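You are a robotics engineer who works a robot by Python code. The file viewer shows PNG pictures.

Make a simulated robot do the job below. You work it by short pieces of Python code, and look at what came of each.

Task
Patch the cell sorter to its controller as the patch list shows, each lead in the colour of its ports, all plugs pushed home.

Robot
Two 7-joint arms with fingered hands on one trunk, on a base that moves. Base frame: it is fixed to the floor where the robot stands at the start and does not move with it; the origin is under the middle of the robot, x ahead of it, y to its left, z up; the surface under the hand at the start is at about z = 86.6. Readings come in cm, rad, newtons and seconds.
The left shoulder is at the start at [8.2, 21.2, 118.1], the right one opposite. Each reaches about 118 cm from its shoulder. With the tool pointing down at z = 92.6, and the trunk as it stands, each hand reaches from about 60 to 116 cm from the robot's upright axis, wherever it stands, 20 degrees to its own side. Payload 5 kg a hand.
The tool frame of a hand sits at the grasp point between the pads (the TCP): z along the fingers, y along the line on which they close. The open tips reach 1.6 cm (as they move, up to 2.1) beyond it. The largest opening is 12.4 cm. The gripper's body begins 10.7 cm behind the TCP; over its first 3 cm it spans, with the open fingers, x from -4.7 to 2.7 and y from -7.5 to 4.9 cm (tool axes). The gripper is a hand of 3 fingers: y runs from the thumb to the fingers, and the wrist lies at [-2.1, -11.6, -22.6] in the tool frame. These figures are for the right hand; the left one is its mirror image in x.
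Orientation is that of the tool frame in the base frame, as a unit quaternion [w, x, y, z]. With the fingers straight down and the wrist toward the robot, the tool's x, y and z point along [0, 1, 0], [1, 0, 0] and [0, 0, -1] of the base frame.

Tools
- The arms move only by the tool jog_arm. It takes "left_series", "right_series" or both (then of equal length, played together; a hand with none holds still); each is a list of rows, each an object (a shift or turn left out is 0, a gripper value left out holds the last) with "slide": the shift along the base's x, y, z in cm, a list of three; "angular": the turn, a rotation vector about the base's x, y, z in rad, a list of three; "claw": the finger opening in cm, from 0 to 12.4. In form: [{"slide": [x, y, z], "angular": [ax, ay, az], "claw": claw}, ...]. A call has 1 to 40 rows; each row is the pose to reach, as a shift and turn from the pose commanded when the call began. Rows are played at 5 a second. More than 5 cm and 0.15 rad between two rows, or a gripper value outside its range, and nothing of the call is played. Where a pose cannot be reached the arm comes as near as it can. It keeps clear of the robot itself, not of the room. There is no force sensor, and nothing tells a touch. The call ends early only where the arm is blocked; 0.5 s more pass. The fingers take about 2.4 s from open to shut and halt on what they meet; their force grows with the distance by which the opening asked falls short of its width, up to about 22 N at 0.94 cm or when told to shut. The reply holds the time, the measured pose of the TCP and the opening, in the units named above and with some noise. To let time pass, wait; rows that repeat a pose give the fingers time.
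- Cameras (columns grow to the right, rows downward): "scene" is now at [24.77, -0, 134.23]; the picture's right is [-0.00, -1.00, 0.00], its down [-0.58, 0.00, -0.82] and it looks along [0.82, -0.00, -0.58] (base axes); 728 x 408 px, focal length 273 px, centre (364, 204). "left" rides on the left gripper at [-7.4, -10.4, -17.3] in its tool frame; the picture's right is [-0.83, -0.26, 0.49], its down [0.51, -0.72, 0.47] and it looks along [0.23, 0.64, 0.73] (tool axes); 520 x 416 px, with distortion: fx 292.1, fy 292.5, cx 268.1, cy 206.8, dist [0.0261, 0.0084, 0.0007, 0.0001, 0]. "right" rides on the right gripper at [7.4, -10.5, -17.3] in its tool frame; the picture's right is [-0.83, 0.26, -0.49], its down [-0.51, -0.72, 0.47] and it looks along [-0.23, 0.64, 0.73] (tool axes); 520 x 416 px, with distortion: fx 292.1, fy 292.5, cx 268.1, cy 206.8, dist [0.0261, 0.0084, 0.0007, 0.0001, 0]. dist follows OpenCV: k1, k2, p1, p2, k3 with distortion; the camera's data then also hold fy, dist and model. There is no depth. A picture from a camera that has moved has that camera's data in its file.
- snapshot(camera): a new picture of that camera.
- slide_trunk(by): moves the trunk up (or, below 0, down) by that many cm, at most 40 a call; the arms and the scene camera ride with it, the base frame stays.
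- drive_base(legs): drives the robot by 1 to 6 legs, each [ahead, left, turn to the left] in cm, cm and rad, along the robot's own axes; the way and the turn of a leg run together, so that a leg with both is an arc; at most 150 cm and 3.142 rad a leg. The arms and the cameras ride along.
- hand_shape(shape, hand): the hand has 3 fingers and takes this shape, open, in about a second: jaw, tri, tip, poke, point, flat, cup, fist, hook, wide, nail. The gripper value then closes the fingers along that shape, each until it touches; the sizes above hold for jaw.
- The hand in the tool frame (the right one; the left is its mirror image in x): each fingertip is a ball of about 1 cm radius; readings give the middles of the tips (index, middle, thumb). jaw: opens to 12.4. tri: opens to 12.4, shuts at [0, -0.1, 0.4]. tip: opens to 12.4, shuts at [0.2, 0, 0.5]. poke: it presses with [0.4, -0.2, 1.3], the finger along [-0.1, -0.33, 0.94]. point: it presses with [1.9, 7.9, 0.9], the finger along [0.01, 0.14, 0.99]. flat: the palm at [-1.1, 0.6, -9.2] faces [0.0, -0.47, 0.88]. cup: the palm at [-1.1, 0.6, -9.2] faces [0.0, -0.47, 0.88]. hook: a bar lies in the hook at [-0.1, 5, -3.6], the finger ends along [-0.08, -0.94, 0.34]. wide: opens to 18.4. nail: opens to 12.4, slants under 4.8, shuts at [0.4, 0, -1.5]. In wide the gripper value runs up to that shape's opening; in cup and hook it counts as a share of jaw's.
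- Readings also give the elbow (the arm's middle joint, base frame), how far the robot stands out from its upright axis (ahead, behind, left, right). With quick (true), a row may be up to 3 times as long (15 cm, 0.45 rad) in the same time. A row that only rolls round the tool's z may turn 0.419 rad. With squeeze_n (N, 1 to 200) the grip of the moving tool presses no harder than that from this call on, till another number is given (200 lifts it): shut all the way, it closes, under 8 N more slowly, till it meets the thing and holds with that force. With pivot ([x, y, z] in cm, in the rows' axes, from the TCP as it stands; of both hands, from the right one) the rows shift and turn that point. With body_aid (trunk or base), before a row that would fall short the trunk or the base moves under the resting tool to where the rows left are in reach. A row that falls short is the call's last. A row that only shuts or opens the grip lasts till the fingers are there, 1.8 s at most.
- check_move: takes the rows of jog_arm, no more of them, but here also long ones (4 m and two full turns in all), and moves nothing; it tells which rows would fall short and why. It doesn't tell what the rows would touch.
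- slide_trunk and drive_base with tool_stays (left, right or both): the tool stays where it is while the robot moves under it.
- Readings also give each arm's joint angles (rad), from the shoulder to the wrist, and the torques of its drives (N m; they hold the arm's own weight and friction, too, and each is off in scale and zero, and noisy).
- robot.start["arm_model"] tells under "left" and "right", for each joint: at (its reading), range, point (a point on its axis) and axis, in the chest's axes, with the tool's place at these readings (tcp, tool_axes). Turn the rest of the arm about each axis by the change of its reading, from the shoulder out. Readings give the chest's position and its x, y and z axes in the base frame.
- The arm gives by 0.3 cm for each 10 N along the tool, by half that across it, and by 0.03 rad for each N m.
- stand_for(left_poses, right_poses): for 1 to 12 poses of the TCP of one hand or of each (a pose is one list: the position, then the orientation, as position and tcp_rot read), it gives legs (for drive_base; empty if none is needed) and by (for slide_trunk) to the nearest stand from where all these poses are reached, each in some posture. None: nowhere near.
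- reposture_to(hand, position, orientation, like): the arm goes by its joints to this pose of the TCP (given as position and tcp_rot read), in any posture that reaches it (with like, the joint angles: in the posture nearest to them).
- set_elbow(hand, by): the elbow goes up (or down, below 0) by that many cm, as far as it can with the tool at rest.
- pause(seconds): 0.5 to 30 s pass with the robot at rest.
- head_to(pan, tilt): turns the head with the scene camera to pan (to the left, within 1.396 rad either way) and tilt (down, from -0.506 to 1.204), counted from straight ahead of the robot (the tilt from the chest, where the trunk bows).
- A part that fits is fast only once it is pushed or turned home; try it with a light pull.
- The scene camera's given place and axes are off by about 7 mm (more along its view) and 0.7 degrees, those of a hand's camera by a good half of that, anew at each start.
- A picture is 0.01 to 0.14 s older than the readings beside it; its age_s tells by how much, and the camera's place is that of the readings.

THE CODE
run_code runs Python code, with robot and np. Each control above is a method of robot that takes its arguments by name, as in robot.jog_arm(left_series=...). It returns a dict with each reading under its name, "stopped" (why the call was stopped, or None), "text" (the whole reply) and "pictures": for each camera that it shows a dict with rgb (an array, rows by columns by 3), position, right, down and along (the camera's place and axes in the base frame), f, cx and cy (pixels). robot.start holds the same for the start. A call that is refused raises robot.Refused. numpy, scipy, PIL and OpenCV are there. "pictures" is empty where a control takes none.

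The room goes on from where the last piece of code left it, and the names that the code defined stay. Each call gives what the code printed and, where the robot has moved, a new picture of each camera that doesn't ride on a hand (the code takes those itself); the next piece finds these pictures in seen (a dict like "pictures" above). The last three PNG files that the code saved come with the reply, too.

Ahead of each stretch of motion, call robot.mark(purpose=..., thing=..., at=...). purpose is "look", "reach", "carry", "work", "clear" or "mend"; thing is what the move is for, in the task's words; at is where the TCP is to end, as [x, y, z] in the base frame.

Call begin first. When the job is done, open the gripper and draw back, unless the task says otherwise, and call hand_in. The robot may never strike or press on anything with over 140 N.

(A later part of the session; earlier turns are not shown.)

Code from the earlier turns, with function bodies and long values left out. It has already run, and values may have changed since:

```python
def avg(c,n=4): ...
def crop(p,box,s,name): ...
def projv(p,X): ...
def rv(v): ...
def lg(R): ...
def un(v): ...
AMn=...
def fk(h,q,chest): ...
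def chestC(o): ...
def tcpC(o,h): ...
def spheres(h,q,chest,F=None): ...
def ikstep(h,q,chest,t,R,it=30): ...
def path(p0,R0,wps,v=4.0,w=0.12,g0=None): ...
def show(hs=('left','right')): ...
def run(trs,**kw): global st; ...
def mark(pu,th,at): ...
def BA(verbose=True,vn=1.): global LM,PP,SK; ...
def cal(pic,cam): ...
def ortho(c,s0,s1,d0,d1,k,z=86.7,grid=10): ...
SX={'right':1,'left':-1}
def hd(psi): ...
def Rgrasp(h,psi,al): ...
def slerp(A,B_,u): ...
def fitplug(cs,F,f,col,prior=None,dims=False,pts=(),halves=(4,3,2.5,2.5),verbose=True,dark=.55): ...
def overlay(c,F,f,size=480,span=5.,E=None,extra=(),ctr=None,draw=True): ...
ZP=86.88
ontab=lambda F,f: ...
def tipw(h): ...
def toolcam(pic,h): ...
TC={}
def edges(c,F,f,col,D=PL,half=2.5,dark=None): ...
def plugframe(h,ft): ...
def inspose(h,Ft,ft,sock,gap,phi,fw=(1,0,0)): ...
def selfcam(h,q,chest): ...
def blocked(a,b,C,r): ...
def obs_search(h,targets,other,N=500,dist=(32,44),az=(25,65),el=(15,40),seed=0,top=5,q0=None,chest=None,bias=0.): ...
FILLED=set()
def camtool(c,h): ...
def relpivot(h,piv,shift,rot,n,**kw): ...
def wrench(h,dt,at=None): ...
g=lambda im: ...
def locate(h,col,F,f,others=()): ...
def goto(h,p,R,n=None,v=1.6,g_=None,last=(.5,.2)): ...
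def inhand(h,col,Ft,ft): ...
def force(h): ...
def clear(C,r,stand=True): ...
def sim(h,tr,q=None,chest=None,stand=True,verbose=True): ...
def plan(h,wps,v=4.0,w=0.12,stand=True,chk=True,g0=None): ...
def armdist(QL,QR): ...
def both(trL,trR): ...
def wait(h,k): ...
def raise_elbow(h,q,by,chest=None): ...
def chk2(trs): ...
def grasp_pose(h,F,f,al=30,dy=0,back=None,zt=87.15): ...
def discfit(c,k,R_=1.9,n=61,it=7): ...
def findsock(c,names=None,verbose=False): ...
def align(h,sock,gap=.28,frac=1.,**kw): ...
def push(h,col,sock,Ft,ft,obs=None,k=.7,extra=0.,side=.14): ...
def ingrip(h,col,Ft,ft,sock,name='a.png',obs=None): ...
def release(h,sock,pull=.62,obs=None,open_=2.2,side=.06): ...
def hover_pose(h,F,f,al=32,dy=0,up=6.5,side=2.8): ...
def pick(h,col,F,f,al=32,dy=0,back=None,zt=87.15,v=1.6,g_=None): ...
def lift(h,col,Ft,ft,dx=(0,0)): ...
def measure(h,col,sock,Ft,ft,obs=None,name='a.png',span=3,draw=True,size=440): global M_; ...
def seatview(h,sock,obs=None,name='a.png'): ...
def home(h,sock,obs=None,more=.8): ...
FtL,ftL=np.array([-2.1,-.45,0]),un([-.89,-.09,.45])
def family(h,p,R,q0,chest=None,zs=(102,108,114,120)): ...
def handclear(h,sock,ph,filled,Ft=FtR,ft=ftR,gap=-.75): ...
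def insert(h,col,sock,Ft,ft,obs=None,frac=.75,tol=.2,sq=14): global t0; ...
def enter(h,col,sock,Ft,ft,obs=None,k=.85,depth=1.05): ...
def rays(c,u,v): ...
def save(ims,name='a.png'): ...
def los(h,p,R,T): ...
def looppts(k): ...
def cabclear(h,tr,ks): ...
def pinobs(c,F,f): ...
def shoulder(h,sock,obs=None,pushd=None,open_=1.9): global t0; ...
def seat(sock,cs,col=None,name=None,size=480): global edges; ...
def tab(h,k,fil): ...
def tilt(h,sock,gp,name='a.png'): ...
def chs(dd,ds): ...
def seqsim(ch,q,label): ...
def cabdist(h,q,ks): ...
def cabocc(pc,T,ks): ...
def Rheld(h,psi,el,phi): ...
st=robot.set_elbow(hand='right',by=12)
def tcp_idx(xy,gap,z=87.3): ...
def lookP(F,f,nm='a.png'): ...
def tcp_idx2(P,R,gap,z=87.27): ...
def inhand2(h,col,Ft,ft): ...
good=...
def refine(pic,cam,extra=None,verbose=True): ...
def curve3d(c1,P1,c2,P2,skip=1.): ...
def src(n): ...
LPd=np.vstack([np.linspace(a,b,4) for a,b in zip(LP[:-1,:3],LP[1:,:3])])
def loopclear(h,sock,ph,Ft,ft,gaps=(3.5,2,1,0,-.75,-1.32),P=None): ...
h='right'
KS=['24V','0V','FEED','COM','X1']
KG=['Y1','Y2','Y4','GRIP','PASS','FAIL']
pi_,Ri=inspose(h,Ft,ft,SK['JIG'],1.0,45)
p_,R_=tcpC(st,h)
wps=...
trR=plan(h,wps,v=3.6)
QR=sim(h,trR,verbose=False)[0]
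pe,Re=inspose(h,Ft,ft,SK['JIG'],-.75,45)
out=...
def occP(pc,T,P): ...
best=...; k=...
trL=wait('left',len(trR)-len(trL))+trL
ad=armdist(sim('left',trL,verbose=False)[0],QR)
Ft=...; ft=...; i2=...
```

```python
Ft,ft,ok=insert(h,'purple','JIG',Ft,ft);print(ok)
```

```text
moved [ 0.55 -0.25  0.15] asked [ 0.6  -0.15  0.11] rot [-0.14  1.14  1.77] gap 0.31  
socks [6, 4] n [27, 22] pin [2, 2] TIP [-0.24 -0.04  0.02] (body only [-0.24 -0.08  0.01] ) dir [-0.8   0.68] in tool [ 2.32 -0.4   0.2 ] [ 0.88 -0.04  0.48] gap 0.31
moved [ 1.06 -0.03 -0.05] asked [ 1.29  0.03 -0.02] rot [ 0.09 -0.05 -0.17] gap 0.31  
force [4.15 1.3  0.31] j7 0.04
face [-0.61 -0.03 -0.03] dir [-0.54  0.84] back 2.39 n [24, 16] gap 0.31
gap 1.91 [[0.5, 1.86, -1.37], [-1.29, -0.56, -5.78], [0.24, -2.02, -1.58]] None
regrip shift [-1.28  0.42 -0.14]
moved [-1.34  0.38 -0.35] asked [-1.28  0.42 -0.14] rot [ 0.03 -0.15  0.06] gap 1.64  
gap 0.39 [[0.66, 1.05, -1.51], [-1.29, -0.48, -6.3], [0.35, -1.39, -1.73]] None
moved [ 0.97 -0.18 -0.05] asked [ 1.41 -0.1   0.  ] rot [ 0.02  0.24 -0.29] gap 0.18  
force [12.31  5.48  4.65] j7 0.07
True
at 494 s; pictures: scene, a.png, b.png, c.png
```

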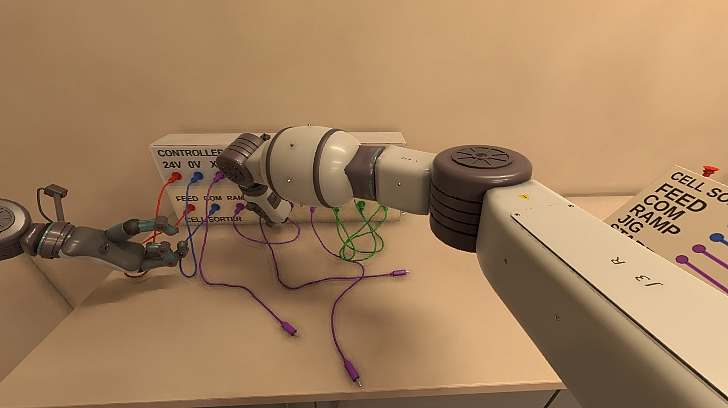

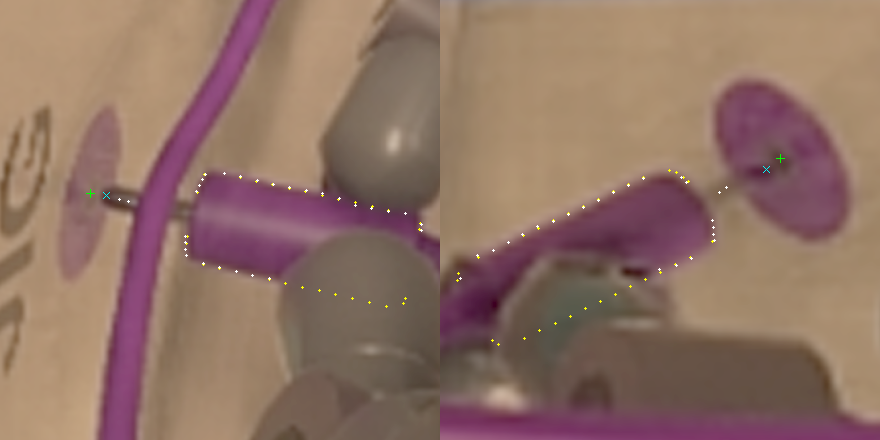

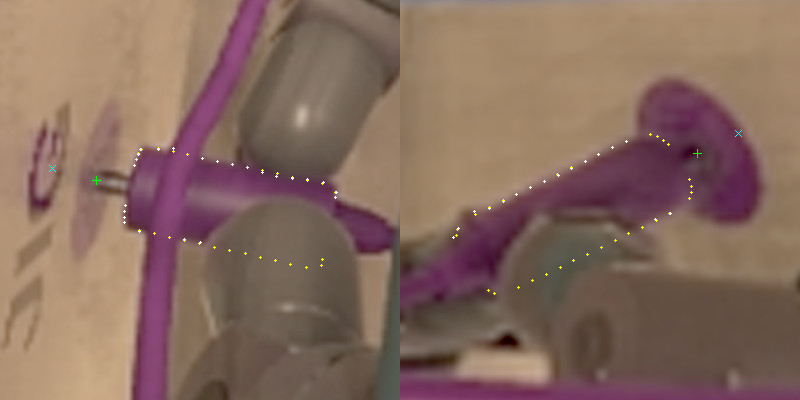

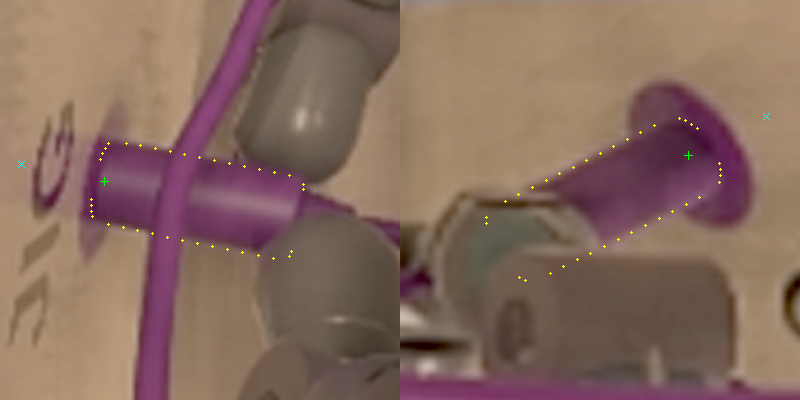

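```python
save(release(h,'JIG',pull=.7,side=.06),'a.png')
cS=cal(avg('scene'),'scene');crop(cS,(180,160,460,400),4,'b.png')
im=ortho(cS,70,150,-2,50,12,86.5,10); save([im],'c.png')
```

```text
moved [-0.04 -0.01  0.01] asked [-0.7   0.06  0.  ] rot [0.06 0.08 0.15] gap 0.13  
force [-1.43  3.09  2.55] j7 -0.05
gap 2.26 [[0.52, 2.22, -1.55], [-1.39, -0.4, -5.7], [0.29, -2.22, -1.67]] None
JIG gap 0.02 rear edge pts 4
at 496 s; pictures: scene, a.png, b.png, c.png
```

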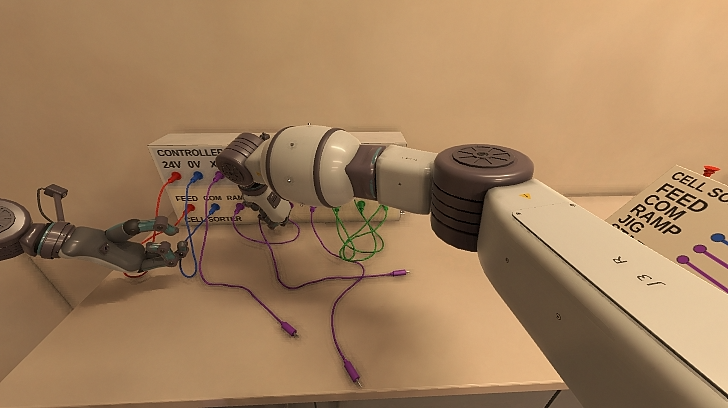

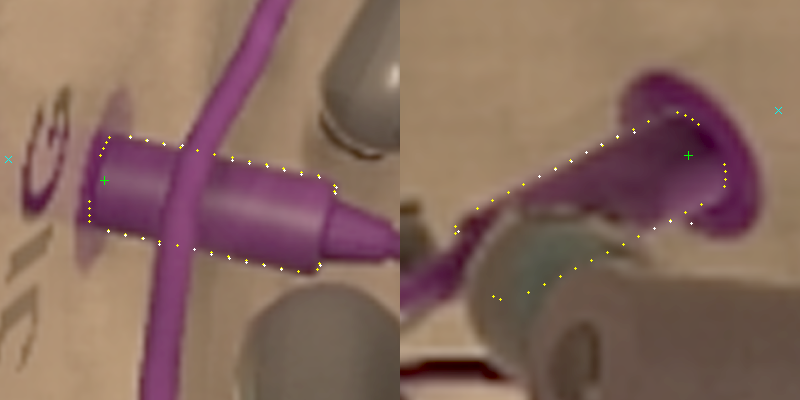

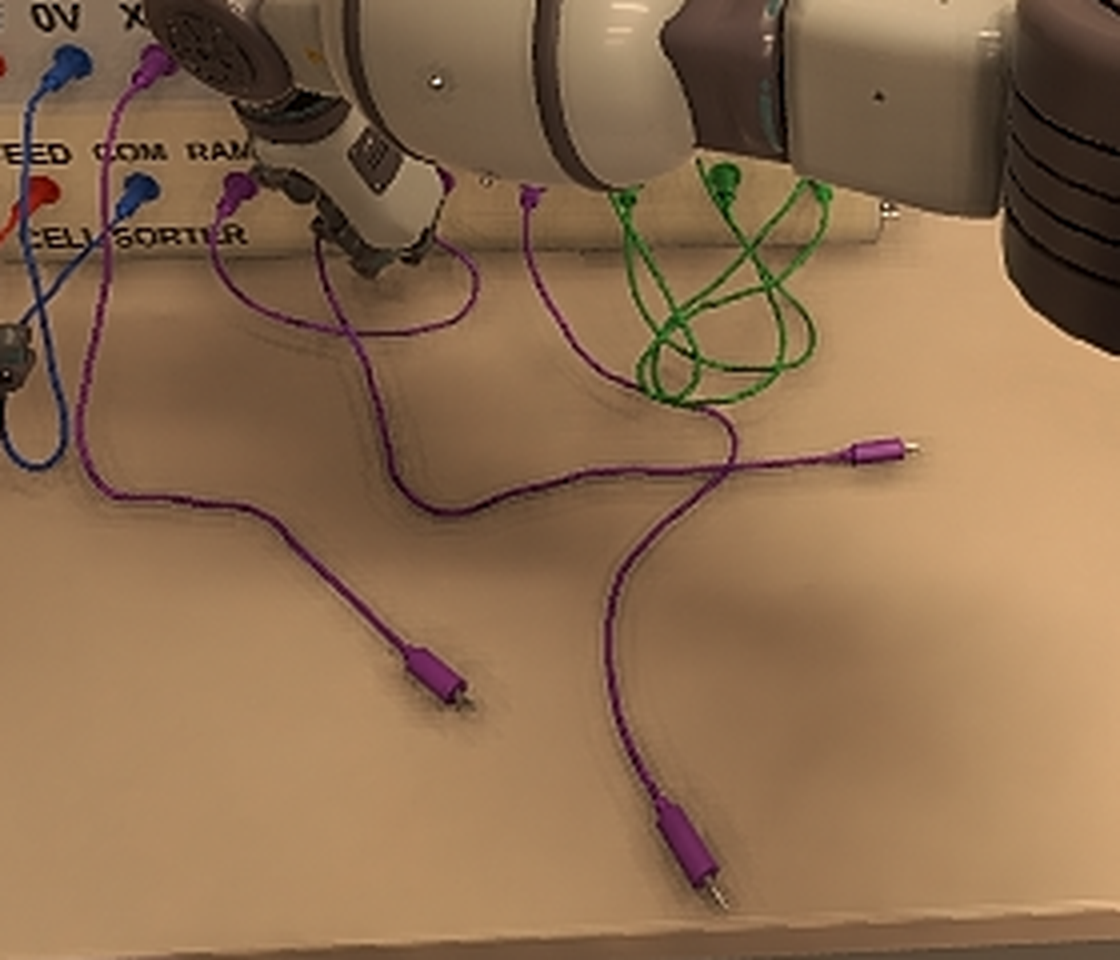

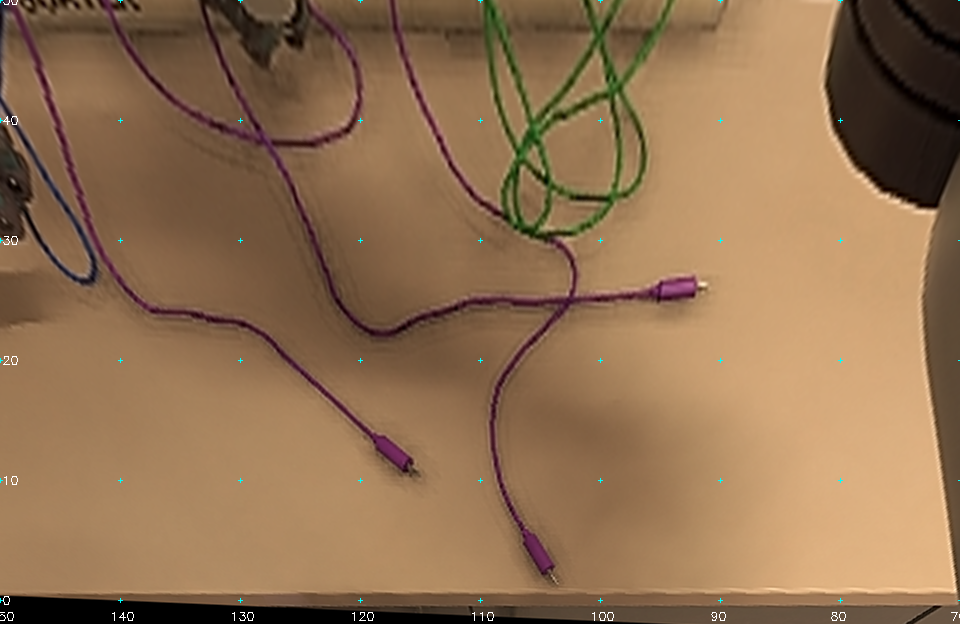

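```python
FC,fC=fitplug([cS],np.array([11.2,116.1,ZP]),hd(-133),'purple',prior=ontab,halves=(5,4,3,2.5));iC=overlay(cS,FC,fC,span=5)
FD,fD=fitplug([cS],np.array([25.8,92.2,ZP]),hd(-85),'purple',prior=ontab,halves=(5,4,3,2.5));iD=overlay(cS,FD,fD,span=5)
FA,fA=fitplug([cS],np.array([2.3,104.4,ZP]),hd(-152),'purple',prior=ontab,halves=(5,4,3,2.5));iA=overlay(cS,FA,fA,span=5)
save([g(iC),g(iD),g(iA)],'a.png')
h='left';p_,R_=tcpC(st,h);qL=np.array(st['left_joint angles'])
for nm,F,f in(('C',FC,fC),('D',FD,fD),('A',FA,fA)):
    hov,Rr=hover_pose(h,F,f);psi=np.degrees(np.arctan2(f[1],f[0]))
    wps=[(np.array([20,138,103.]),slerp(R_,Rgrasp(h,-40,32),.5)),((np.array([20,138,103.])+hov)/2+[0,0,3],Rgrasp(h,psi*.5-15,32)),(hov,Rr)]
    tr=path(p_,R_,wps,4,.12,2.4);Q,_,_=sim(h,tr);pg,Rg_=grasp_pose(h,F,f,32);sim(h,[(pg,Rg_,0)],q=Q[-1])
    print(nm,family(h,pg,Rg_,Q[-1]))
```

```text
F [ 10.94 115.92  86.88] psi -130.4 el 0.0 sd [0.03 0.03 0.02] [0.9  0.56] n [35] off [0.03] rms 0.26 
F [25.94 92.2  86.88] psi -79.9 el 0.0 sd [0.06 0.05 0.02] [2.07 0.57] n [31] off [-0.23] rms 1.05 
F [  2.33 104.32  86.88] psi -148.2 el -0.0 sd [0.02 0.02 0.02] [0.79 0.57] n [35] off [0.07] rms 0.23 
left rows 24 err 0.000 lim 0.11 q [ 1.04  1.07 -0.48  2.2   1.61 -1.13  0.32] elbow [-20. 167.  98.] {}
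left rows 1 err 0.000 lim 0.39 q [ 1.    0.99 -0.55  2.12  1.52 -1.09  0.26] elbow [-19. 165.  94.] {'table': (0.6, 0, 'tIP')}
C z102 q5 1.61 q6 -0.89 q7 0.26 | z108 q5 1.70 q6 -0.74 q7 0.24 | z114 q5 1.80 q6 -0.60 q7 0.20 | z120 q5 1.95 q6 -0.46 q7 0.11
left rows 20 err 0.000 lim 0.13 q [ 1.46  0.49 -1.04  2.14  0.48 -1.49  1.68] elbow [  0. 145.  93.] {'table': (-0.3, 19, 'elb')}
left rows 1 err 0.000 lim 0.47 q [ 1.4   0.51 -1.07  2.04  0.42 -1.35  1.65] elbow [ -2. 146.  91.] {'table': (-2.0, 0, 'elb')}
D z102 q5 0.50 q6 -1.21 q7 1.94 | z108 q5 0.53 q6 -1.14 q7 2.08 | z114 q5 0.54 q6 -1.07 q7 2.21 | z120 q5 0.55 q6 -0.99 q7 2.36
left rows 26 err 0.000 lim 0.04 q [ 1.18  0.84 -0.67  2.29  1.57 -1.27  0.32] elbow [-13. 160.  93.] {}
left rows 1 err 0.000 lim 0.31 q [ 1.12  0.78 -0.74  2.21  1.46 -1.22  0.25] elbow [-13. 158.  90.] {'table': (0.6, 0, 'tIP')}
A z102 q5 1.60 q6 -0.89 q7 0.27 | z108 q5 1.67 q6 -0.74 q7 0.25 | z114 q5 1.76 q6 -0.59 q7 0.22 | z120 q5 1.89 q6 -0.45 q7 0.14
at 496 s; pictures: a.png
```

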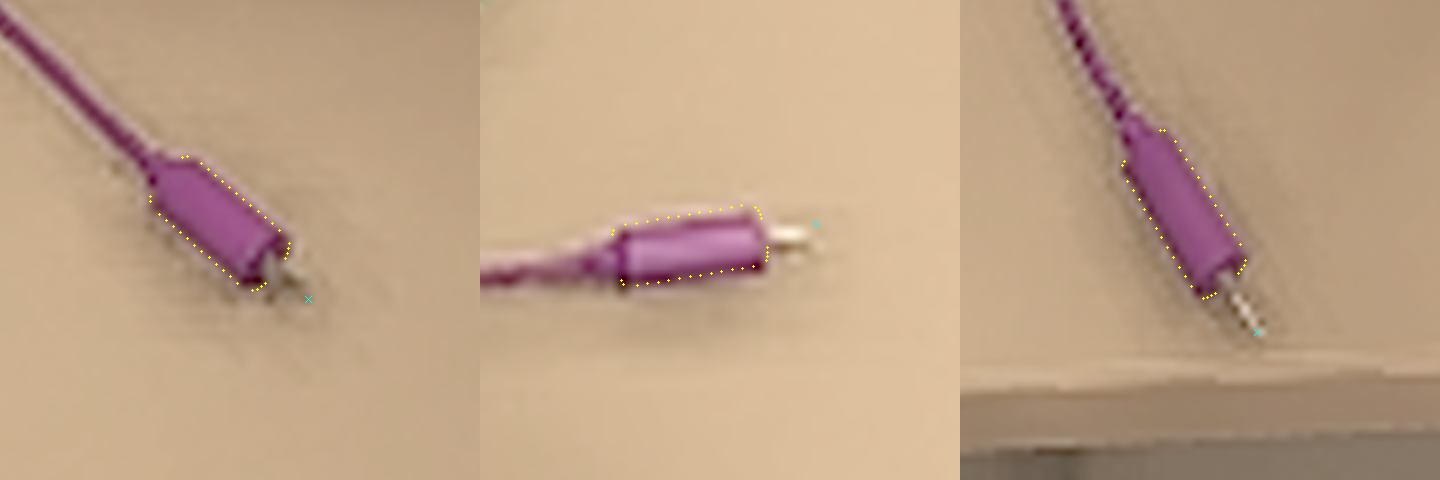

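```python
hov,Rr=hover_pose(h,FC,fC);pg,Rg_=grasp_pose(h,FC,fC,32)
print('angle',np.linalg.norm(lg(Rr@R_.T)))
pi_,Ri=inspose(h,FtL,ftL,SK['START'],1.0,17)
for ph in(15,20,25):print(ph,handclear(h,'START',ph,FILLED,FtL,ftL),loopclear(h,'START',ph,FtL,ftL))
for by in(0,8,14):
    q0=raise_elbow(h,qL,by) if by else qL
    print('--- by',by)
    tr=path(p_,R_,[(np.array([19,132,102.]),slerp(R_,Rr,.45)),(hov,Rr)],4,.12,2.4);Q,_,_=sim(h,tr,q=q0)
    Q2,_,_=sim(h,[(pg,Rg_,0),(pg+[0,0,4],Rg_,0)],q=Q[-1])
    tr2=path(pg+[0,0,4],Rg_,[(np.array([17,116,100.]),slerp(Rg_,Ri,.4)),(np.array([30,120,98.]),slerp(Rg_,Ri,.92)),(pi_-[3,0,-.2],Ri),(pi_,Ri)],4,.12,0);Q3,_,_=sim(h,tr2,q=Q2[-1])
    if by==8:qLi=Q3[-1]
```

```text
angle 2.2657695008374623
15 15: 1.0 iDIP / cable 1.4 mPIP 3.5:4.0 f0 | 2.0:2.6 f0 | 1.0:1.7 f0 | 0.0:0.8 f0 | -0.8:0.2 iDIP | -1.3:0.6 f0
20 20: 0.8 iDIP / cable 1.2 mPIP 3.5:4.0 f0 | 2.0:2.6 f0 | 1.0:1.6 f0 | 0.0:0.7 f0 | -0.8:0.1 f2 | -1.3:0.6 f2
25 25: 0.7 iDIP / cable 1.0 mPIP 3.5:3.8 mPIP | 2.0:2.5 f0 | 1.0:1.6 f0 | 0.0:0.7 f0 | -0.8:0.0 f2 | -1.3:0.5 f2
--- by 0
left rows 19 err 0.000 lim 0.31 q [ 0.91  0.89 -0.26  2.2   1.53 -1.33  0.32] elbow [-20. 162.  91.] {}
left rows 2 err 0.000 lim 0.37 q [ 0.94  0.83 -0.33  2.15  1.47 -1.33  0.3 ] elbow [-19. 160.  89.] {'table': (0.6, 0, 'tIP')}
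left rows 23 err 0.000 lim 0.02 q [ 1.75  0.6  -1.13  1.59  0.73 -1.91  2.65] elbow [  4. 149. 105.] {'table': (2.1, 12, 'elb'), 'panel': (3.5, 22, 'tIP'), 'plugs': (1.2, 22, 'iDIP')}
--- by 8
left rows 19 err 0.000 lim 0.31 q [ 1.02  1.05 -0.45  2.2   1.6  -1.16  0.32] elbow [-20. 167.  97.] {}
left rows 2 err 0.000 lim 0.37 q [ 1.04  0.98 -0.5   2.15  1.54 -1.16  0.31] elbow [-18. 164.  95.] {'table': (0.6, 0, 'tIP')}
left rows 23 err 0.000 lim 0.02 q [ 1.75  0.6  -1.13  1.59  0.73 -1.91  2.65] elbow [  4. 149. 105.] {'table': (4.4, 13, 'elb'), 'panel': (3.5, 22, 'tIP'), 'plugs': (1.2, 22, 'iDIP')}
--- by 14
left rows 19 err 0.000 lim 0.31 q [ 1.41  1.24 -0.95  2.2   1.73 -0.89  0.29] elbow [-19. 170. 108.] {}
left rows 2 err 0.000 lim 0.37 q [ 1.4   1.17 -0.98  2.15  1.67 -0.89  0.3 ] elbow [-17. 169. 105.] {'table': (0.6, 0, 'tIP')}
left rows 23 err 0.000 lim 0.02 q [ 1.75  0.6  -1.13  1.59  0.73 -1.91  2.65] elbow [  4. 149. 105.] {'table': (5.4, 0, 'mDIP'), 'panel': (3.5, 22, 'tIP'), 'plugs': (1.2, 22, 'iDIP')}
at 496 s; pictures: none, as the robot has not moved
```

```python
print(AMn['left']['rng'])
for ph in(12,17,25,35):
    for gp in(3.5,-.75):
        p1,R1=inspose(h,FtL,ftL,SK['START'],gp,ph);print(ph,gp,family(h,p1,R1,qLi,zs=(106,112,118,124,130)))
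print(handclear(h,'START',35,FILLED,FtL,ftL),handclear(h,'START',45,FILLED,FtL,ftL),handclear(h,'START',55,FILLED,FtL,ftL),handclear(h,'START',65,FILLED,FtL,ftL))
print(chestC(st))
```

```text
[[-1.15  2.97]
 [-0.4   2.57]
 [-2.57  2.57]
 [ 0.03  2.51]
 [-2.86  2.86]
 [-2.01  2.01]
 [-3.    3.  ]]
12 3.5 z106 q5 0.74 q6 -1.96 q7 2.70 | z112 q5 0.90 q6 -1.85 q7 2.81 | z118 q5 1.04 q6 -1.74 q7 2.89 | z124 q5 1.17 q6 -1.60 q7 2.96 | z130 q5 1.31 q6 -1.45 q7 3.02
12 -0.75 z106 q5 0.70 q6 -1.91 q7 2.63 | z112 q5 0.88 q6 -1.81 q7 2.74 | z118 q5 1.04 q6 -1.69 q7 2.82 | z124 q5 1.19 q6 -1.55 q7 2.89 | z130 q5 1.34 q6 -1.40 q7 2.94
17 3.5 z106 q5 0.79 q6 -1.91 q7 2.72 | z112 q5 0.95 q6 -1.79 q7 2.83 | z118 q5 1.08 q6 -1.66 q7 2.90 | z124 q5 1.21 q6 -1.53 q7 2.97 | z130 q5 1.33 q6 -1.38 q7 3.01
17 -0.75 z106 q5 0.76 q6 -1.86 q7 2.65 | z112 q5 0.93 q6 -1.75 q7 2.75 | z118 q5 1.08 q6 -1.63 q7 2.83 | z124 q5 1.23 q6 -1.49 q7 2.89 | z130 q5 1.37 q6 -1.34 q7 2.93
25 3.5 z106 q5 0.89 q6 -1.80 q7 2.76 | z112 q5 1.03 q6 -1.69 q7 2.84 | z118 q5 1.15 q6 -1.56 q7 2.91 | z124 q5 1.27 q6 -1.42 q7 2.96 | z130 q5 1.39 q6 -1.27 q7 3.00
25 -0.75 z106 q5 0.86 q6 -1.77 q7 2.68 | z112 q5 1.02 q6 -1.65 q7 2.77 | z118 q5 1.16 q6 -1.52 q7 2.84 | z124 q5 1.29 q6 -1.38 q7 2.89 | z130 q5 1.44 q6 -1.22 q7 2.92
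35 3.5 z106 q5 1.01 q6 -1.68 q7 2.77 | z112 q5 1.13 q6 -1.54 q7 2.85 | z118 q5 1.25 q6 -1.41 q7 2.90 | z124 q5 1.36 q6 -1.26 q7 2.94 | z130 q5 1.47 q6 -1.11 q7 2.97
35 -0.75 z106 q5 0.99 q6 -1.65 q7 2.70 | z112 q5 1.13 q6 -1.52 q7 2.77 | z118 q5 1.26 q6 -1.38 q7 2.83 | z124 q5 1.39 q6 -1.24 q7 2.86 | z130 q5 1.54 q6 -1.07 q7 2.88
35: -0.0 iPIP / cable 0.1 iPIP 45: -0.9 iPIP / cable -0.9 iPIP 55: -0.4 iPIP / cable -0.5 iPIP 65: 0.7 iPIP / cable 0.2 palm1
(array([-38.6 , 105.32, 119.05]), array([[ 0.85,  0.04,  0.52],
       [-0.03,  1.  , -0.02],
       [-0.52,  0.  ,  0.86]]))
at 496 s; pictures: none, as the robot has not moved
```

```python
pi_,Ri=inspose(h,FtL,ftL,SK['START'],1.0,20)
for by in(12,20):
    q0=raise_elbow(h,qL,by)
    print('--- by',by,q0)
    tr=path(p_,R_,[(np.array([19,132,102.]),slerp(R_,Rr,.45)),(hov,Rr)],4,.12,2.4);Q,_,_=sim(h,tr,q=q0)
    Q2,_,_=sim(h,[(pg,Rg_,0),(pg+[0,0,4],Rg_,0)],q=Q[-1])
    for wp in ([(np.array([17,116,100.]),slerp(Rg_,Ri,.4)),(np.array([30,120,98.]),slerp(Rg_,Ri,.92))],[(np.array([22,118,99.]),slerp(Rg_,Ri,.35)),(np.array([34,122,97.]),slerp(Rg_,Ri,.85))]):
        tr2=path(pg+[0,0,4],Rg_,wp+[(pi_-[3,0,-.2],Ri),(pi_,Ri)],4,.12,0);Q3,_,_=sim(h,tr2,q=Q2[-1])
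        print([ (int(fk(h,q,chestC(st))[2][3][2]),round(q[5],2),round(q[6],2)) for q in Q3[::3]])
qLi=raise_elbow(h,Q3[-1],112-fk(h,Q3[-1],chestC(st))[2][3][2])
out=obs_search('right',[SK['START']-[1,0,0]],[spheres('left',qLi,chestC(st))],N=3000,az=(20,70),el=(10,45),dist=(28,42),top=0)
k=0
for o in out:
    pc=o[1]+o[2]@TC['right'][0];cd=cabdist('right',o[3],KG+['STOP']);oc=cabocc(pc,SK['START']-[1,0,0],KG+['STOP']);ol=occP(pc,SK['START']-[1,0,0],LPd)
    if cd>3 and oc>1.3 and o[4]['ad']>5 and o[4]['vis']>.8:
        print('%.2f'%o[0],o[1],o[3],'cd %.1f oc %.1f ol %.1f'%(cd,oc,ol),{a:float(b) if a!='uv' else b for a,b in o[4].items()});k+=1
        if k==1:good=[]
        good.append(o)
        if k>7:break
print(len(out))
```

```text
--- by 12 [ 1.19  1.4  -0.74  1.76  2.33 -0.96  1.79]
left rows 19 err 0.000 lim 0.31 q [ 1.2   1.17 -0.7   2.2   1.68 -1.    0.31] elbow [-20. 169. 103.] {}
left rows 2 err 0.000 lim 0.37 q [ 1.21  1.1  -0.74  2.15  1.61 -1.    0.31] elbow [-18. 167. 101.] {'table': (0.6, 0, 'tIP')}
left rows 23 err 0.000 lim 0.02 q [ 1.7   0.59 -1.04  1.6   0.71 -1.91  2.62] elbow [  3. 149. 103.] {'table': (5.4, 0, 'mDIP'), 'panel': (3.5, 22, 'tIP'), 'plugs': (1.1, 22, 'iDIP')}
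[(101, np.float64(-0.99), np.float64(0.38)), (103, np.float64(-1.02), np.float64(0.92)), (103, np.float64(-1.21), np.float64(1.43)), (102, np.float64(-1.48), np.float64(1.84)), (100, np.float64(-1.76), np.float64(2.16)), (101, np.float64(-1.97), np.float64(2.45)), (106, np.float64(-1.99), np.float64(2.75)), (102, np.float64(-1.93), np.float64(2.65))]
left rows 21 err 0.000 lim 0.03 q [ 1.63  0.55 -0.93  1.6   0.62 -1.96  2.56] elbow [  3. 147. 100.] {'table': (5.5, 0, 'mDIP'), 'panel': (3.5, 20, 'tIP'), 'plugs': (1.1, 20, 'iDIP')}
[(101, np.float64(-1.0), np.float64(0.38)), (102, np.float64(-1.04), np.float64(0.86)), (103, np.float64(-1.19), np.float64(1.34)), (101, np.float64(-1.41), np.float64(1.73)), (100, np.float64(-1.66), np.float64(2.06)), (100, np.float64(-1.89), np.float64(2.34)), (100, np.float64(-1.98), np.float64(2.59))]
--- by 20 [ 2.45  1.43 -2.16  1.76  2.6  -0.83  1.6 ]
left rows 19 err 0.000 lim 0.27 q [ 2.38  1.26 -2.07  2.2   1.96 -0.59  0.16] elbow [-17. 170. 121.] {}
left rows 2 err 0.000 lim 0.37 q [ 2.34  1.18 -2.08  2.15  1.96 -0.52  0.16] elbow [-14. 169. 121.] {'table': (0.6, 0, 'tIP')}
left rows 23 err 0.000 lim 0.02 q [ 2.29  0.64 -1.92  1.6   1.24 -1.47  2.92] elbow [  5. 151. 124.] {'table': (5.4, 0, 'mDIP'), 'panel': (3.5, 22, 'tIP'), 'plugs': (1.1, 22, 'iDIP')}
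[(121, np.float64(-0.51), np.float64(0.26)), (124, np.float64(-0.51), np.float64(1.03)), (126, np.float64(-0.72), np.float64(1.7)), (127, np.float64(-0.97), np.float64(2.2)), (129, np.float64(-1.2), np.float64(2.57)), (130, np.float64(-1.38), np.float64(2.85)), (125, np.float64(-1.59), np.float64(2.98)), (123, np.float64(-1.49), np.float64(2.95))]
left rows 21 err 0.000 lim 0.02 q [ 2.39  0.6  -2.07  1.6   1.32 -1.38  2.95] elbow [  5. 149. 128.] {'table': (5.5, 0, 'mDIP'), 'panel': (3.5, 20, 'tIP'), 'plugs': (1.1, 20, 'iDIP')}
[(121, np.float64(-0.51), np.float64(0.24)), (125, np.float64(-0.5), np.float64(0.92)), (127, np.float64(-0.65), np.float64(1.6)), (128, np.float64(-0.87), np.float64(2.1)), (129, np.float64(-1.1), np.float64(2.47)), (130, np.float64(-1.28), np.float64(2.76)), (127, np.float64(-1.4), np.float64(2.98))]
12
at 496 s; pictures: none, as the robot has not moved
```

```python
def showobs(h,out,T,ks,n=10,cdm=1.5,ocm=.7):
    good=[]
    for o in out:
        pc=o[1]+o[2]@TC[h][0];cd=cabdist(h,o[3],ks);oc=cabocc(pc,T,ks);ol=occP(pc,T,LPd)
        if cd>cdm and oc>ocm:
            print(len(good),'%.2f'%o[0],o[1],o[3],'cd %.1f oc %.1f ol %.1f'%(cd,oc,ol),{a:float(b) if a!='uv' else b for a,b in o[4].items()});good.append(o)
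            if len(good)>=n:break
    print(len(out));return good
good=showobs('right',out,SK['START']-[1,0,0],KG+['STOP'],cdm=-9,ocm=-9,n=12)
out2=obs_search('right',[SK['START']-[1,0,0]],[spheres('left',qLi,chestC(st))],N=6000,az=(45,85),el=(5,50),dist=(30,50),top=0,seed=1)
good2=showobs('right',out2,SK['START']-[1,0,0],KG+['STOP'])
```

```text
0 3.27 [ 31.78 112.52  96.54] [ 1.99  0.61 -1.48  1.76 -1.59  1.01 -0.6 ] cd 0.8 oc 0.9 ol 2.6 {'az': 63.0, 'el': 40.0, 'D': 33.0, 'cl': 6.4, 'm': 0.76, 'sc': 11.3, 'ad': 5.3, 'vis': 0.6, 'ang': 0.64, 'uv': [[104.0, 211.0]]}
1 3.36 [ 34.93 112.02  94.27] [ 1.93  0.64 -1.51  1.68 -1.57  0.77 -0.97] cd 0.0 oc 0.7 ol 2.6 {'az': 67.0, 'el': 35.0, 'D': 32.0, 'cl': 3.6, 'm': 0.83, 'sc': 11.8, 'ad': 5.7, 'vis': 0.8, 'ang': 0.85, 'uv': [[141.0, 208.0]]}
2 3.48 [ 36.55 111.04  97.66] [ 1.94  0.68 -1.52  1.81 -1.86  0.67 -0.28] cd 0.8 oc 1.5 ol 2.6 {'az': 66.0, 'el': 32.0, 'D': 36.0, 'cl': 4.6, 'm': 0.71, 'sc': 10.3, 'ad': 5.4, 'vis': 0.7, 'ang': 0.68, 'uv': [[192.0, 250.0]]}
3 3.60 [ 29.39 115.84  96.6 ] [ 1.7   0.57 -1.24  1.58 -1.12  0.91 -1.48] cd -1.1 oc 1.6 ol 2.6 {'az': 68.0, 'el': 32.0, 'D': 30.0, 'cl': 4.4, 'm': 0.93, 'sc': 12.1, 'ad': 4.7, 'vis': 0.9, 'ang': 1.24, 'uv': [[159.0, 74.0]]}
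4 3.64 [ 34.47 112.99  97.71] [ 1.83  0.69 -1.46  1.75 -1.48  0.48 -0.86] cd 0.9 oc 0.8 ol 2.6 {'az': 67.0, 'el': 27.0, 'D': 35.0, 'cl': 4.3, 'm': 0.77, 'sc': 11.0, 'ad': 4.6, 'vis': 0.9, 'ang': 0.96, 'uv': [[195.0, 189.0]]}
5 3.91 [ 30.45 110.93 100.02] [ 1.85  0.7  -1.33  1.73 -1.31  0.9  -1.  ] cd 0.7 oc 0.8 ol 2.6 {'az': 69.0, 'el': 35.0, 'D': 37.0, 'cl': 4.7, 'm': 0.78, 'sc': 12.0, 'ad': 4.3, 'vis': 0.9, 'ang': 0.94, 'uv': [[143.0, 152.0]]}
6 3.92 [ 32.92 107.15  96.33] [ 1.98  0.69 -1.48  1.69 -1.46  0.96 -1.17] cd 0.6 oc 0.1 ol 2.6 {'az': 68.0, 'el': 38.0, 'D': 36.0, 'cl': 5.2, 'm': 0.82, 'sc': 12.2, 'ad': 8.8, 'vis': 0.9, 'ang': 0.93, 'uv': [[110.0, 193.0]]}
7 4.05 [ 32.99 108.89 101.34] [ 2.06  0.71 -1.52  1.81 -1.63  0.87 -0.88] cd 1.2 oc 1.6 ol 2.6 {'az': 62.0, 'el': 43.0, 'D': 40.0, 'cl': 6.2, 'm': 0.71, 'sc': 11.8, 'ad': 4.0, 'vis': 0.6, 'ang': 0.84, 'uv': [[168.0, 204.0]]}
8 4.62 [ 31.87 107.42 100.22] [ 1.95  0.64 -1.37  1.54 -1.22  1.08 -1.88] cd 0.4 oc 1.5 ol 2.6 {'az': 67.0, 'el': 44.0, 'D': 38.0, 'cl': 3.7, 'm': 0.93, 'sc': 11.6, 'ad': 5.5, 'vis': 1.0, 'ang': 1.45, 'uv': [[195.0, 117.0]]}
9 4.78 [ 27.38 106.12 100.33] [ 1.92  0.72 -1.35  1.66 -1.19  1.08 -1.72] cd 2.9 oc 0.7 ol 2.6 {'az': 64.0, 'el': 40.0, 'D': 40.0, 'cl': 5.2, 'm': 0.85, 'sc': 11.9, 'ad': 6.5, 'vis': 0.6, 'ang': 1.36, 'uv': [[168.0, 79.0]]}
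10 5.05 [ 28.45 106.38 100.11] [ 1.8   0.69 -1.26  1.57 -1.02  1.02 -2.18] cd 1.6 oc 0.5 ol 2.6 {'az': 66.0, 'el': 36.0, 'D': 40.0, 'cl': 4.0, 'm': 0.83, 'sc': 10.8, 'ad': 6.5, 'vis': 0.7, 'ang': 1.64, 'uv': [[241.0, 84.0]]}
11 5.47 [ 30.64 102.65  95.77] [ 2.56  0.44 -2.18  2.06 -2.45  1.19 -1.28] cd 3.0 oc 5.9 ol 2.6 {'az': 21.0, 'el': 25.0, 'D': 37.0, 'cl': 8.4, 'm': 0.38, 'sc': 12.3, 'ad': 5.9, 'vis': 0.7, 'ang': 2.1, 'uv': [[118.0, 75.0]]}
12
0 3.82 [ 32.21 111.28 100.16] [ 1.82  0.7  -1.31  1.82 -1.48  0.81 -0.27] cd 2.1 oc 0.8 ol 2.6 {'az': 68.0, 'el': 28.0, 'D': 37.0, 'cl': 3.9, 'm': 0.69, 'sc': 10.3, 'ad': 4.1, 'vis': 0.9, 'ang': 0.83, 'uv': [[145.0, 220.0]]}
1 3.87 [ 33.16 110.65  99.4 ] [ 1.73  0.61 -1.15  1.59 -1.12  1.11 -0.34] cd 1.9 oc 2.2 ol 2.6 {'az': 78.0, 'el': 22.0, 'D': 35.0, 'cl': 3.7, 'm': 0.9, 'sc': 10.4, 'ad': 5.1, 'vis': 2.0, 'ang': 1.06, 'uv': [[100.0, 255.0]]}
2 4.03 [ 28.82 110.57 100.75] [ 1.76  0.66 -1.21  1.65 -1.1   1.06 -1.1 ] cd 2.4 oc 1.4 ol 2.6 {'az': 73.0, 'el': 32.0, 'D': 35.0, 'cl': 4.1, 'm': 0.86, 'sc': 12.2, 'ad': 4.1, 'vis': 1.3, 'ang': 1.08, 'uv': [[107.0, 116.0]]}
3 4.31 [ 36.94 104.   106.78] [ 2.07  0.62 -1.34  1.53 -1.33  1.33 -0.73] cd 3.6 oc 1.1 ol 2.6 {'az': 83.0, 'el': 45.0, 'D': 44.0, 'cl': 4.6, 'm': 0.67, 'sc': 11.5, 'ad': 5.8, 'vis': 2.0, 'ang': 0.61, 'uv': [[147.0, 254.0]]}
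4 4.52 [ 34.8  102.68 105.05] [ 2.1   0.71 -1.42  1.66 -1.43  1.18 -1.01] cd 2.9 oc 1.4 ol 2.6 {'az': 74.0, 'el': 45.0, 'D': 44.0, 'cl': 4.1, 'm': 0.83, 'sc': 12.1, 'ad': 6.9, 'vis': 1.5, 'ang': 0.76, 'uv': [[134.0, 237.0]]}
5 4.71 [ 33.8  103.21 106.78] [ 2.11  0.75 -1.42  1.73 -1.46  1.09 -1.01] cd 4.7 oc 1.8 ol 2.6 {'az': 70.0, 'el': 46.0, 'D': 46.0, 'cl': 5.7, 'm': 0.78, 'sc': 12.1, 'ad': 5.7, 'vis': 1.2, 'ang': 0.8, 'uv': [[158.0, 224.0]]}
6 4.72 [ 34.   104.65 105.86] [ 2.12  0.76 -1.49  1.78 -1.55  0.94 -1.12] cd 5.0 oc 2.2 ol 2.6 {'az': 65.0, 'el': 46.0, 'D': 45.0, 'cl': 5.7, 'm': 0.74, 'sc': 12.1, 'ad': 4.7, 'vis': 0.9, 'ang': 0.95, 'uv': [[178.0, 219.0]]}
7 4.79 [ 36.43 103.24 103.72] [ 2.16  0.75 -1.58  1.73 -1.6   0.86 -1.35] cd 2.7 oc 2.0 ol 2.6 {'az': 64.0, 'el': 45.0, 'D': 44.0, 'cl': 3.1, 'm': 0.78, 'sc': 12.1, 'ad': 7.3, 'vis': 0.8, 'ang': 1.13, 'uv': [[163.0, 235.0]]}
8 4.81 [ 30.71 101.14 108.49] [ 2.15  0.78 -1.4   1.81 -1.44  1.25 -0.68] cd 7.9 oc 1.7 ol 2.6 {'az': 68.0, 'el': 45.0, 'D': 49.0, 'cl': 7.5, 'm': 0.7, 'sc': 11.5, 'ad': 6.9, 'vis': 1.1, 'ang': 0.57, 'uv': [[123.0, 244.0]]}
9 4.84 [ 31.66 102.5  107.25] [ 1.89  0.75 -1.2   1.63 -1.09  1.22 -0.86] cd 5.1 oc 1.4 ol 2.6 {'az': 79.0, 'el': 35.0, 'D': 46.0, 'cl': 4.1, 'm': 0.79, 'sc': 11.9, 'ad': 6.3, 'vis': 1.7, 'ang': 0.9, 'uv': [[126.0, 182.0]]}
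123
at 496 s; pictures: none, as the robot has not moved
```

```python
def cabpts(ks): return np.vstack([np.vstack([np.linspace(a,b,4) for a,b in zip(L[:-1],L[1:])]) for L in [np.vstack([SK[k],looppts(k)]) for k in ks]])
def obs_eval(h,p_,R,q0,T,others,P,Pocc=None):
    ch=chestC(st);sx=SX[h];lo,hi=AMn[h]['rng'].T
    tc=toolcam(dict(f=292.1,fy=292.5,cx=268.1,cy=206.8,dist=[.0261,.0084,.0007,.0001,0]),h)
    q,er=ikstep(h,q0,ch,p_,R,12)
    if er>2e-3:return 99,q,None
    pc=p_+R@TC[h][0];uv=projv(tc,(np.array([T,T-[3,0,0]])-p_)@R);w=(268-uv[:,0])*sx
    if not np.isfinite(uv).all():return 99,q,None
    C,r=spheres(h,q,ch);cl=min(v_.min() for v_ in clear(C,r).values());m=np.minimum(q-lo,hi-q).min();sc=selfcam(h,q,ch)
    C=np.vstack([C,p_+R@[0,0,-2]]);r=np.r_[r,3.5]
    ad=min((np.linalg.norm(C[:,None]-Co[None],axis=2)-r[:,None]-ro[None]).min() for Co,ro in others)
    vis=min(blocked(pc,T,Co,ro) for Co,ro in others);cd=(np.linalg.norm(C[:,None]-P[None],axis=2)-r[:,None]).min();oc=occP(pc,T,P if Pocc is None else Pocc);D=np.linalg.norm(pc-T)
    v=un(T-pc);side=np.degrees(np.arccos(v[0]))
    fov=min((215-w).min(),(uv[:,1]-35).min(),(380-uv[:,1]).min(),(w-45).min())
    H=lambda x,a:max(0,a-x)
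    cost=D/15+H(cl,4)*.6+H(m,.35)*5+H(sc,3)+H(ad,5.5)*.6+H(vis,1.5)*1.5+H(cd,3.5)*.6+H(oc,1.6)*1.2+H(fov,0)*.05+H(side,40)*.05
    return cost,q,dict(D=round(D),side=round(side),el=round(-np.degrees(np.arcsin(v[2]))),cl=round(cl,1),m=round(m,2),ad=round(ad,1),vis=round(vis,1),cd=round(cd,1),oc=round(oc,1),uv=uv[0].round().tolist())
def obs_opt(h,o,T,others,P,Pocc=None,n=1200,seed=0,Rref=None,wr=.5):
    rs=np.random.RandomState(seed);p_,R,q=o[1],o[2],o[3];Rref=tcpC(st,h)[1] if Rref is None else Rref
    def ev(p_,R,q):
        c,q,i=obs_eval(h,p_,R,q,T,others,P,Pocc);return c+wr*np.linalg.norm(lg(R@Rref.T)),q,i
    c,q,info=ev(p_,R,q)
    for it in range(n):
        s=rs.choice([.3,.7,1.5]);pc=p_+R@TC[h][0];R2=rv(rs.randn(3)*.05*s)@R;p2=pc+rs.randn(3)*s-R2@TC[h][0]
        c2_,q2,i2=ev(p2,R2,q)
        if c2_<c:c,p_,R,q,info=c2_,p2,R2,q2,i2
    print('%.2f'%c,p_,q,'elb',fk(h,q,chestC(st))[2][3].round(),{a:float(b) if a!='uv' else b for a,b in info.items()});return (c,p_,R,q,info)
pe,Re=inspose(h,FtL,ftL,SK['START'],-.75,20);qe=ikstep(h,qLi,chestC(st),pe,Re)[0]
oth=[spheres('left',qLi,chestC(st)),spheres('left',qe,chestC(st))]
PG=cabpts(KG+['STOP'])
res=[obs_opt('right',o,SK['START']-[.7,0,0],oth,PG) for o in(good2[1],good2[2],good2[5],good[11])]
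```

```text
3.52 [ 36.01 103.18 106.18] [ 1.8   0.58 -1.07  1.3  -0.82  1.48 -0.4 ] elb [  2.  59. 107.] {'D': 42.0, 'side': 89.0, 'el': 22.0, 'cl': 4.7, 'm': 0.53, 'ad': 7.9, 'vis': 1.5, 'cd': 3.4, 'oc': 1.6, 'uv': [83.0, 232.0]}
4.68 [ 28.19 106.45 104.58] [ 1.83  0.62 -1.18  1.47 -0.9   1.4  -1.18] elb [  1.  57. 108.] {'D': 37.0, 'side': 82.0, 'el': 35.0, 'cl': 4.0, 'm': 0.61, 'ad': 5.6, 'vis': 0.4, 'cd': 3.6, 'oc': 1.7, 'uv': [56.0, 74.0]}
3.04 [ 39.63 106.02 107.72] [ 2.25  0.37 -1.52  1.13 -1.15  1.66 -0.8 ] elb [  7.  68. 124.] {'D': 40.0, 'side': 95.0, 'el': 53.0, 'cl': 4.0, 'm': 0.35, 'ad': 5.5, 'vis': 1.5, 'cd': 3.6, 'oc': 3.1, 'uv': [109.0, 278.0]}
3.87 [ 23.64 108.48  91.39] [ 2.4   0.37 -2.    2.07 -2.17  1.46 -0.75] elb [  6.  68. 129.] {'D': 36.0, 'side': 30.0, 'el': 28.0, 'cl': 6.4, 'm': 0.45, 'ad': 5.6, 'vis': 1.3, 'cd': 4.0, 'oc': 6.7, 'uv': [60.0, 47.0]}
at 496 s; pictures: none, as the robot has not moved
```

```python
_oe=obs_eval
def obs_eval(h,p_,R,q0,T,others,P,Pocc=None):
    c,q,i=_oe(h,p_,R,q0,T,others,P,Pocc)
    if i is None:return c,q,i
    v=un(T-(p_+R@TC[h][0]));b=np.degrees(np.arccos(v@OWN));i['base']=round(b)
    return c+max(0,np.degrees(np.arccos(v[0]))-70)*.15+max(0,42-b)*.06,q,i
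OWN=un(SK['START']-(pi_+Ri@TC['left'][0]));print(OWN)
res=[obs_opt('right',o,SK['START']-[.7,0,0],oth,PG,n=1500) for o in(good2[0],good2[1],good2[2],good2[5],good2[8],good[11],good[2])]
```

```text
[ 0.21  0.17 -0.96]
5.58 [ 27.85 111.44  97.31] [ 1.85  0.71 -1.35  1.86 -1.45  0.94 -0.27] elb [ -1.  54. 109.] {'D': 36.0, 'side': 66.0, 'el': 27.0, 'cl': 4.3, 'm': 0.65, 'ad': 6.3, 'vis': -0.4, 'cd': 3.5, 'oc': 1.6, 'uv': [58.0, 240.0], 'base': 48.0}
4.30 [ 29.45 111.8   99.12] [ 1.73  0.65 -1.19  1.7  -1.07  1.03  0.02] elb [ -1.  56. 104.] {'D': 35.0, 'side': 70.0, 'el': 17.0, 'cl': 4.1, 'm': 0.81, 'ad': 6.2, 'vis': 0.7, 'cd': 3.4, 'oc': 2.3, 'uv': [56.0, 317.0], 'base': 59.0}
5.93 [ 26.84 110.07  99.68] [ 1.81  0.69 -1.27  1.72 -1.17  1.08 -0.92] elb [ -1.  55. 107.] {'D': 36.0, 'side': 72.0, 'el': 32.0, 'cl': 4.1, 'm': 0.79, 'ad': 5.9, 'vis': -0.3, 'cd': 3.4, 'oc': 1.7, 'uv': [53.0, 130.0], 'base': 45.0}
6.39 [ 35.77 102.99 103.93] [ 2.31  0.57 -1.65  1.74 -1.82  1.37 -0.93] elb [  3.  60. 126.] {'D': 40.0, 'side': 70.0, 'el': 55.0, 'cl': 5.5, 'm': 0.64, 'ad': 5.5, 'vis': 0.2, 'cd': 3.6, 'oc': 5.3, 'uv': [56.0, 288.0], 'base': 20.0}
6.37 [ 34.53 102.98 102.66] [ 2.27  0.56 -1.62  1.78 -1.83  1.48 -0.52] elb [  3.  60. 124.] {'D': 40.0, 'side': 70.0, 'el': 53.0, 'cl': 6.7, 'm': 0.53, 'ad': 5.5, 'vis': 0.0, 'cd': 3.5, 'oc': 4.6, 'uv': [54.0, 352.0], 'base': 22.0}
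3.87 [ 23.64 108.48  91.39] [ 2.4   0.37 -2.    2.07 -2.17  1.46 -0.75] elb [  6.  68. 129.] {'D': 36.0, 'side': 30.0, 'el': 28.0, 'cl': 6.4, 'm': 0.45, 'ad': 5.6, 'vis': 1.3, 'cd': 4.0, 'oc': 6.7, 'uv': [60.0, 47.0], 'base': 48.0}
5.62 [ 28.25 110.56  98.46] [ 1.97  0.71 -1.48  1.8  -1.26  0.93 -0.5 ] elb [ -1.  54. 113.] {'D': 36.0, 'side': 70.0, 'el': 30.0, 'cl': 6.2, 'm': 0.71, 'ad': 5.7, 'vis': -0.4, 'cd': 3.5, 'oc': 1.6, 'uv': [57.0, 217.0], 'base': 46.0}
at 496 s; pictures: none, as the robot has not moved
```

```python
ob=res[1]
pr,Rr_=tcpC(st,'right')
trR=plan('right',[(pr-4.5*Rr_[:,2],Rr_,2.4),(np.array([33,124,100.]),slerp(Rr_,ob[2],.3)),(np.array([28,116,101.]),slerp(Rr_,ob[2],.8)),(ob[1],ob[2])],v=3)
cabclear('right',trR,KG+['STOP']);QR=sim('right',trR,verbose=False)[0]
print('own view',obs_eval('right',ob[1],ob[2],QR[-1],SK['START']-[.7,0,0],oth,PG))
q0=raise_elbow(h,qL,16);print(q0,fk(h,q0,chestC(st))[2][3])
tr=path(p_,R_,[(np.array([19,132,102.]),slerp(R_,Rr,.45)),(hov,Rr)],4,.12,2.4);Q,_,_=sim(h,tr,q=q0)
Q2,_,_=sim(h,[(pg,Rg_,0),(pg+[0,0,4],Rg_,0)],q=Q[-1])
tr2=path(pg+[0,0,4],Rg_,[(np.array([18,124,101.]),slerp(Rg_,Ri,.35)),(np.array([33,127,100.]),slerp(Rg_,Ri,.85)),(pi_-[3.5,-.3,-.6],Ri),(pi_,Ri)],4,.12,0);Q3,_,_=sim(h,tr2,q=Q2[-1])
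print([ (int(fk(h,q,chestC(st))[2][3][2]),round(float(q[5]),2),round(float(q[6]),2)) for q in Q3[::3]])
print(armdist(Q3,[QR[-1]]*len(Q3)),armdist(Q,[QR[-1]]*len(Q)))
print(np.array([np.linalg.norm(x[0]-ob[1]) for x in tr2]).min())
```

```text
right rows 14 err 0.000 lim 0.38 q [ 1.69  0.63 -1.12  1.7  -1.12  1.06  0.04] elbow [ -1.  57. 103.] {'table': (4.1, 0, 'mPIP'), 'panel': (3.1, 0, 'tIP'), 'stand': (3.8, 13, 'elb'), 'plugs': (1.7, 0, 'mDIP')}
  check: every row is in reach
cables right (np.float64(4.0), 13, 'cam', array([ 38.  ,  94.37, 100.  ]))
own view (np.float64(3.788401381843499), array([ 1.69,  0.63, -1.12,  1.7 , -1.12,  1.06,  0.04]), {'D': 35, 'side': 70, 'el': 17, 'cl': np.float64(3.8), 'm': np.float64(0.81), 'ad': np.float64(6.2), 'vis': np.float64(0.7), 'cd': np.float64(3.4), 'oc': np.float64(2.3), 'uv': [56.0, 317.0], 'base': 59})
[ 1.74  1.45 -1.37  1.76  2.45 -0.89  1.7 ] [-25.31 173.08 115.26]
left rows 19 err 0.000 lim 0.31 q [ 1.72  1.29 -1.32  2.2   1.8  -0.78  0.26] elbow [-19. 171. 112.] {}
left rows 2 err 0.000 lim 0.37 q [ 1.7   1.22 -1.34  2.15  1.75 -0.76  0.27] elbow [-16. 169. 111.] {'table': (0.6, 0, 'tIP')}
left rows 21 err 0.000 lim 0.20 q [ 1.92  0.66 -1.37  1.6   0.94 -1.76  2.77] elbow [  4. 151. 111.] {'table': (5.6, 20, 'iDIP'), 'panel': (3.5, 20, 'tIP'), 'plugs': (1.1, 20, 'iDIP')}
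[(111, -0.75, 0.34), (114, -0.79, 0.82), (115, -0.92, 1.34), (115, -1.13, 1.81), (114, -1.4, 2.18), (114, -1.65, 2.49), (111, -1.79, 2.8)]
(6.4, 20, 'w1', 'tIP') (10.0, 18, 'iPIP', 'mPIP')
15.031741517771307
at 496 s; pictures: scene
```

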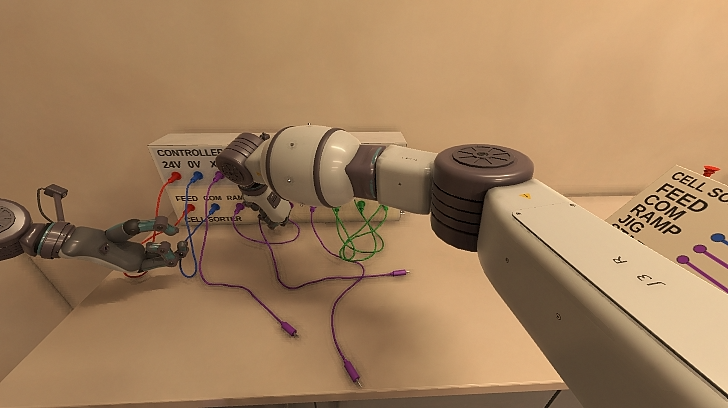

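```python
mark('reach','free plug of the purple X1 lead',pg)
st=robot.set_elbow(hand='left',by=16);show(['left'])
trL=plan('left',[(np.array([19,132,102.]),slerp(tcpC(st,'left')[1],Rr,.45),2.4),(hov,Rr)])
trL=wait('left',3)+trL
trR2=trR+[trR[-1]]*(len(trL)-len(trR))
ad=armdist(sim('left',trL,verbose=False)[0],sim('right',trR2,verbose=False)[0]);print(ad);cabclear('left',trL,KS)
if ad[0]>5:
    run({'left':trL,'right':trR})
    print('stand',clear(*spheres('right',np.array(st['right_joint angles']),chestC(st)))['stand'].min())
    FC,fC,i0=locate('left','purple',FC,fC);save([g(i0)],'a.png')
    crop(cal(avg('right'),'right'),(0,0,520,416),2,'b.png')
```

```text
left p [ 26.37 139.98  98.07] z [ 0.27 -0.96  0.07] x [-0.95 -0.27 -0.12] gap 2.38 q [ 1.63  1.44 -1.26  1.76  2.44 -0.9   1.71] elb [-25.39 172.77 115.03]
left rows 19 err 0.000 lim 0.31 q [ 1.62  1.28 -1.21  2.2   1.78 -0.81  0.26] elbow [-19. 171. 111.] {}
  check: every row is in reach
(10.0, 21, 'iPIP', 'mPIP')
cables left (np.float64(3.8), 0, 'iPIP', array([ 29.  , 145.69,  89.  ]))
left miss [-0.24 -0.02  0.15] rot [-0.15 -0.39 -0.17]
right miss [-0.16 -0.3   0.21] rot [-0.36 -0.27 -0.29]
left p [  9.86 119.01  92.33] z [-0.34 -0.4  -0.85] x [ 0.55  0.64 -0.53] gap 2.38 q [ 1.67  1.29 -1.26  2.21  1.79 -0.8   0.26] elb [-18.64 170.49 112.08]
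right p [ 29.29 111.5   99.33] z [ 0.37  0.92 -0.11] x [ 0.63 -0.34 -0.7 ] gap 2.42 q [ 1.7   0.64 -1.12  1.71 -1.12  1.06  0.05] elb [ -1.22  56.81 102.86]
stand 3.5731355530467646
F [ 11.01 115.96  86.88] psi -129.8 el -0.1 sd [0.02 0.02 0.02] [0.74 0.57] n [25] off [0.01] rms 0.24
at 504 s; pictures: scene, a.png, b.png
```

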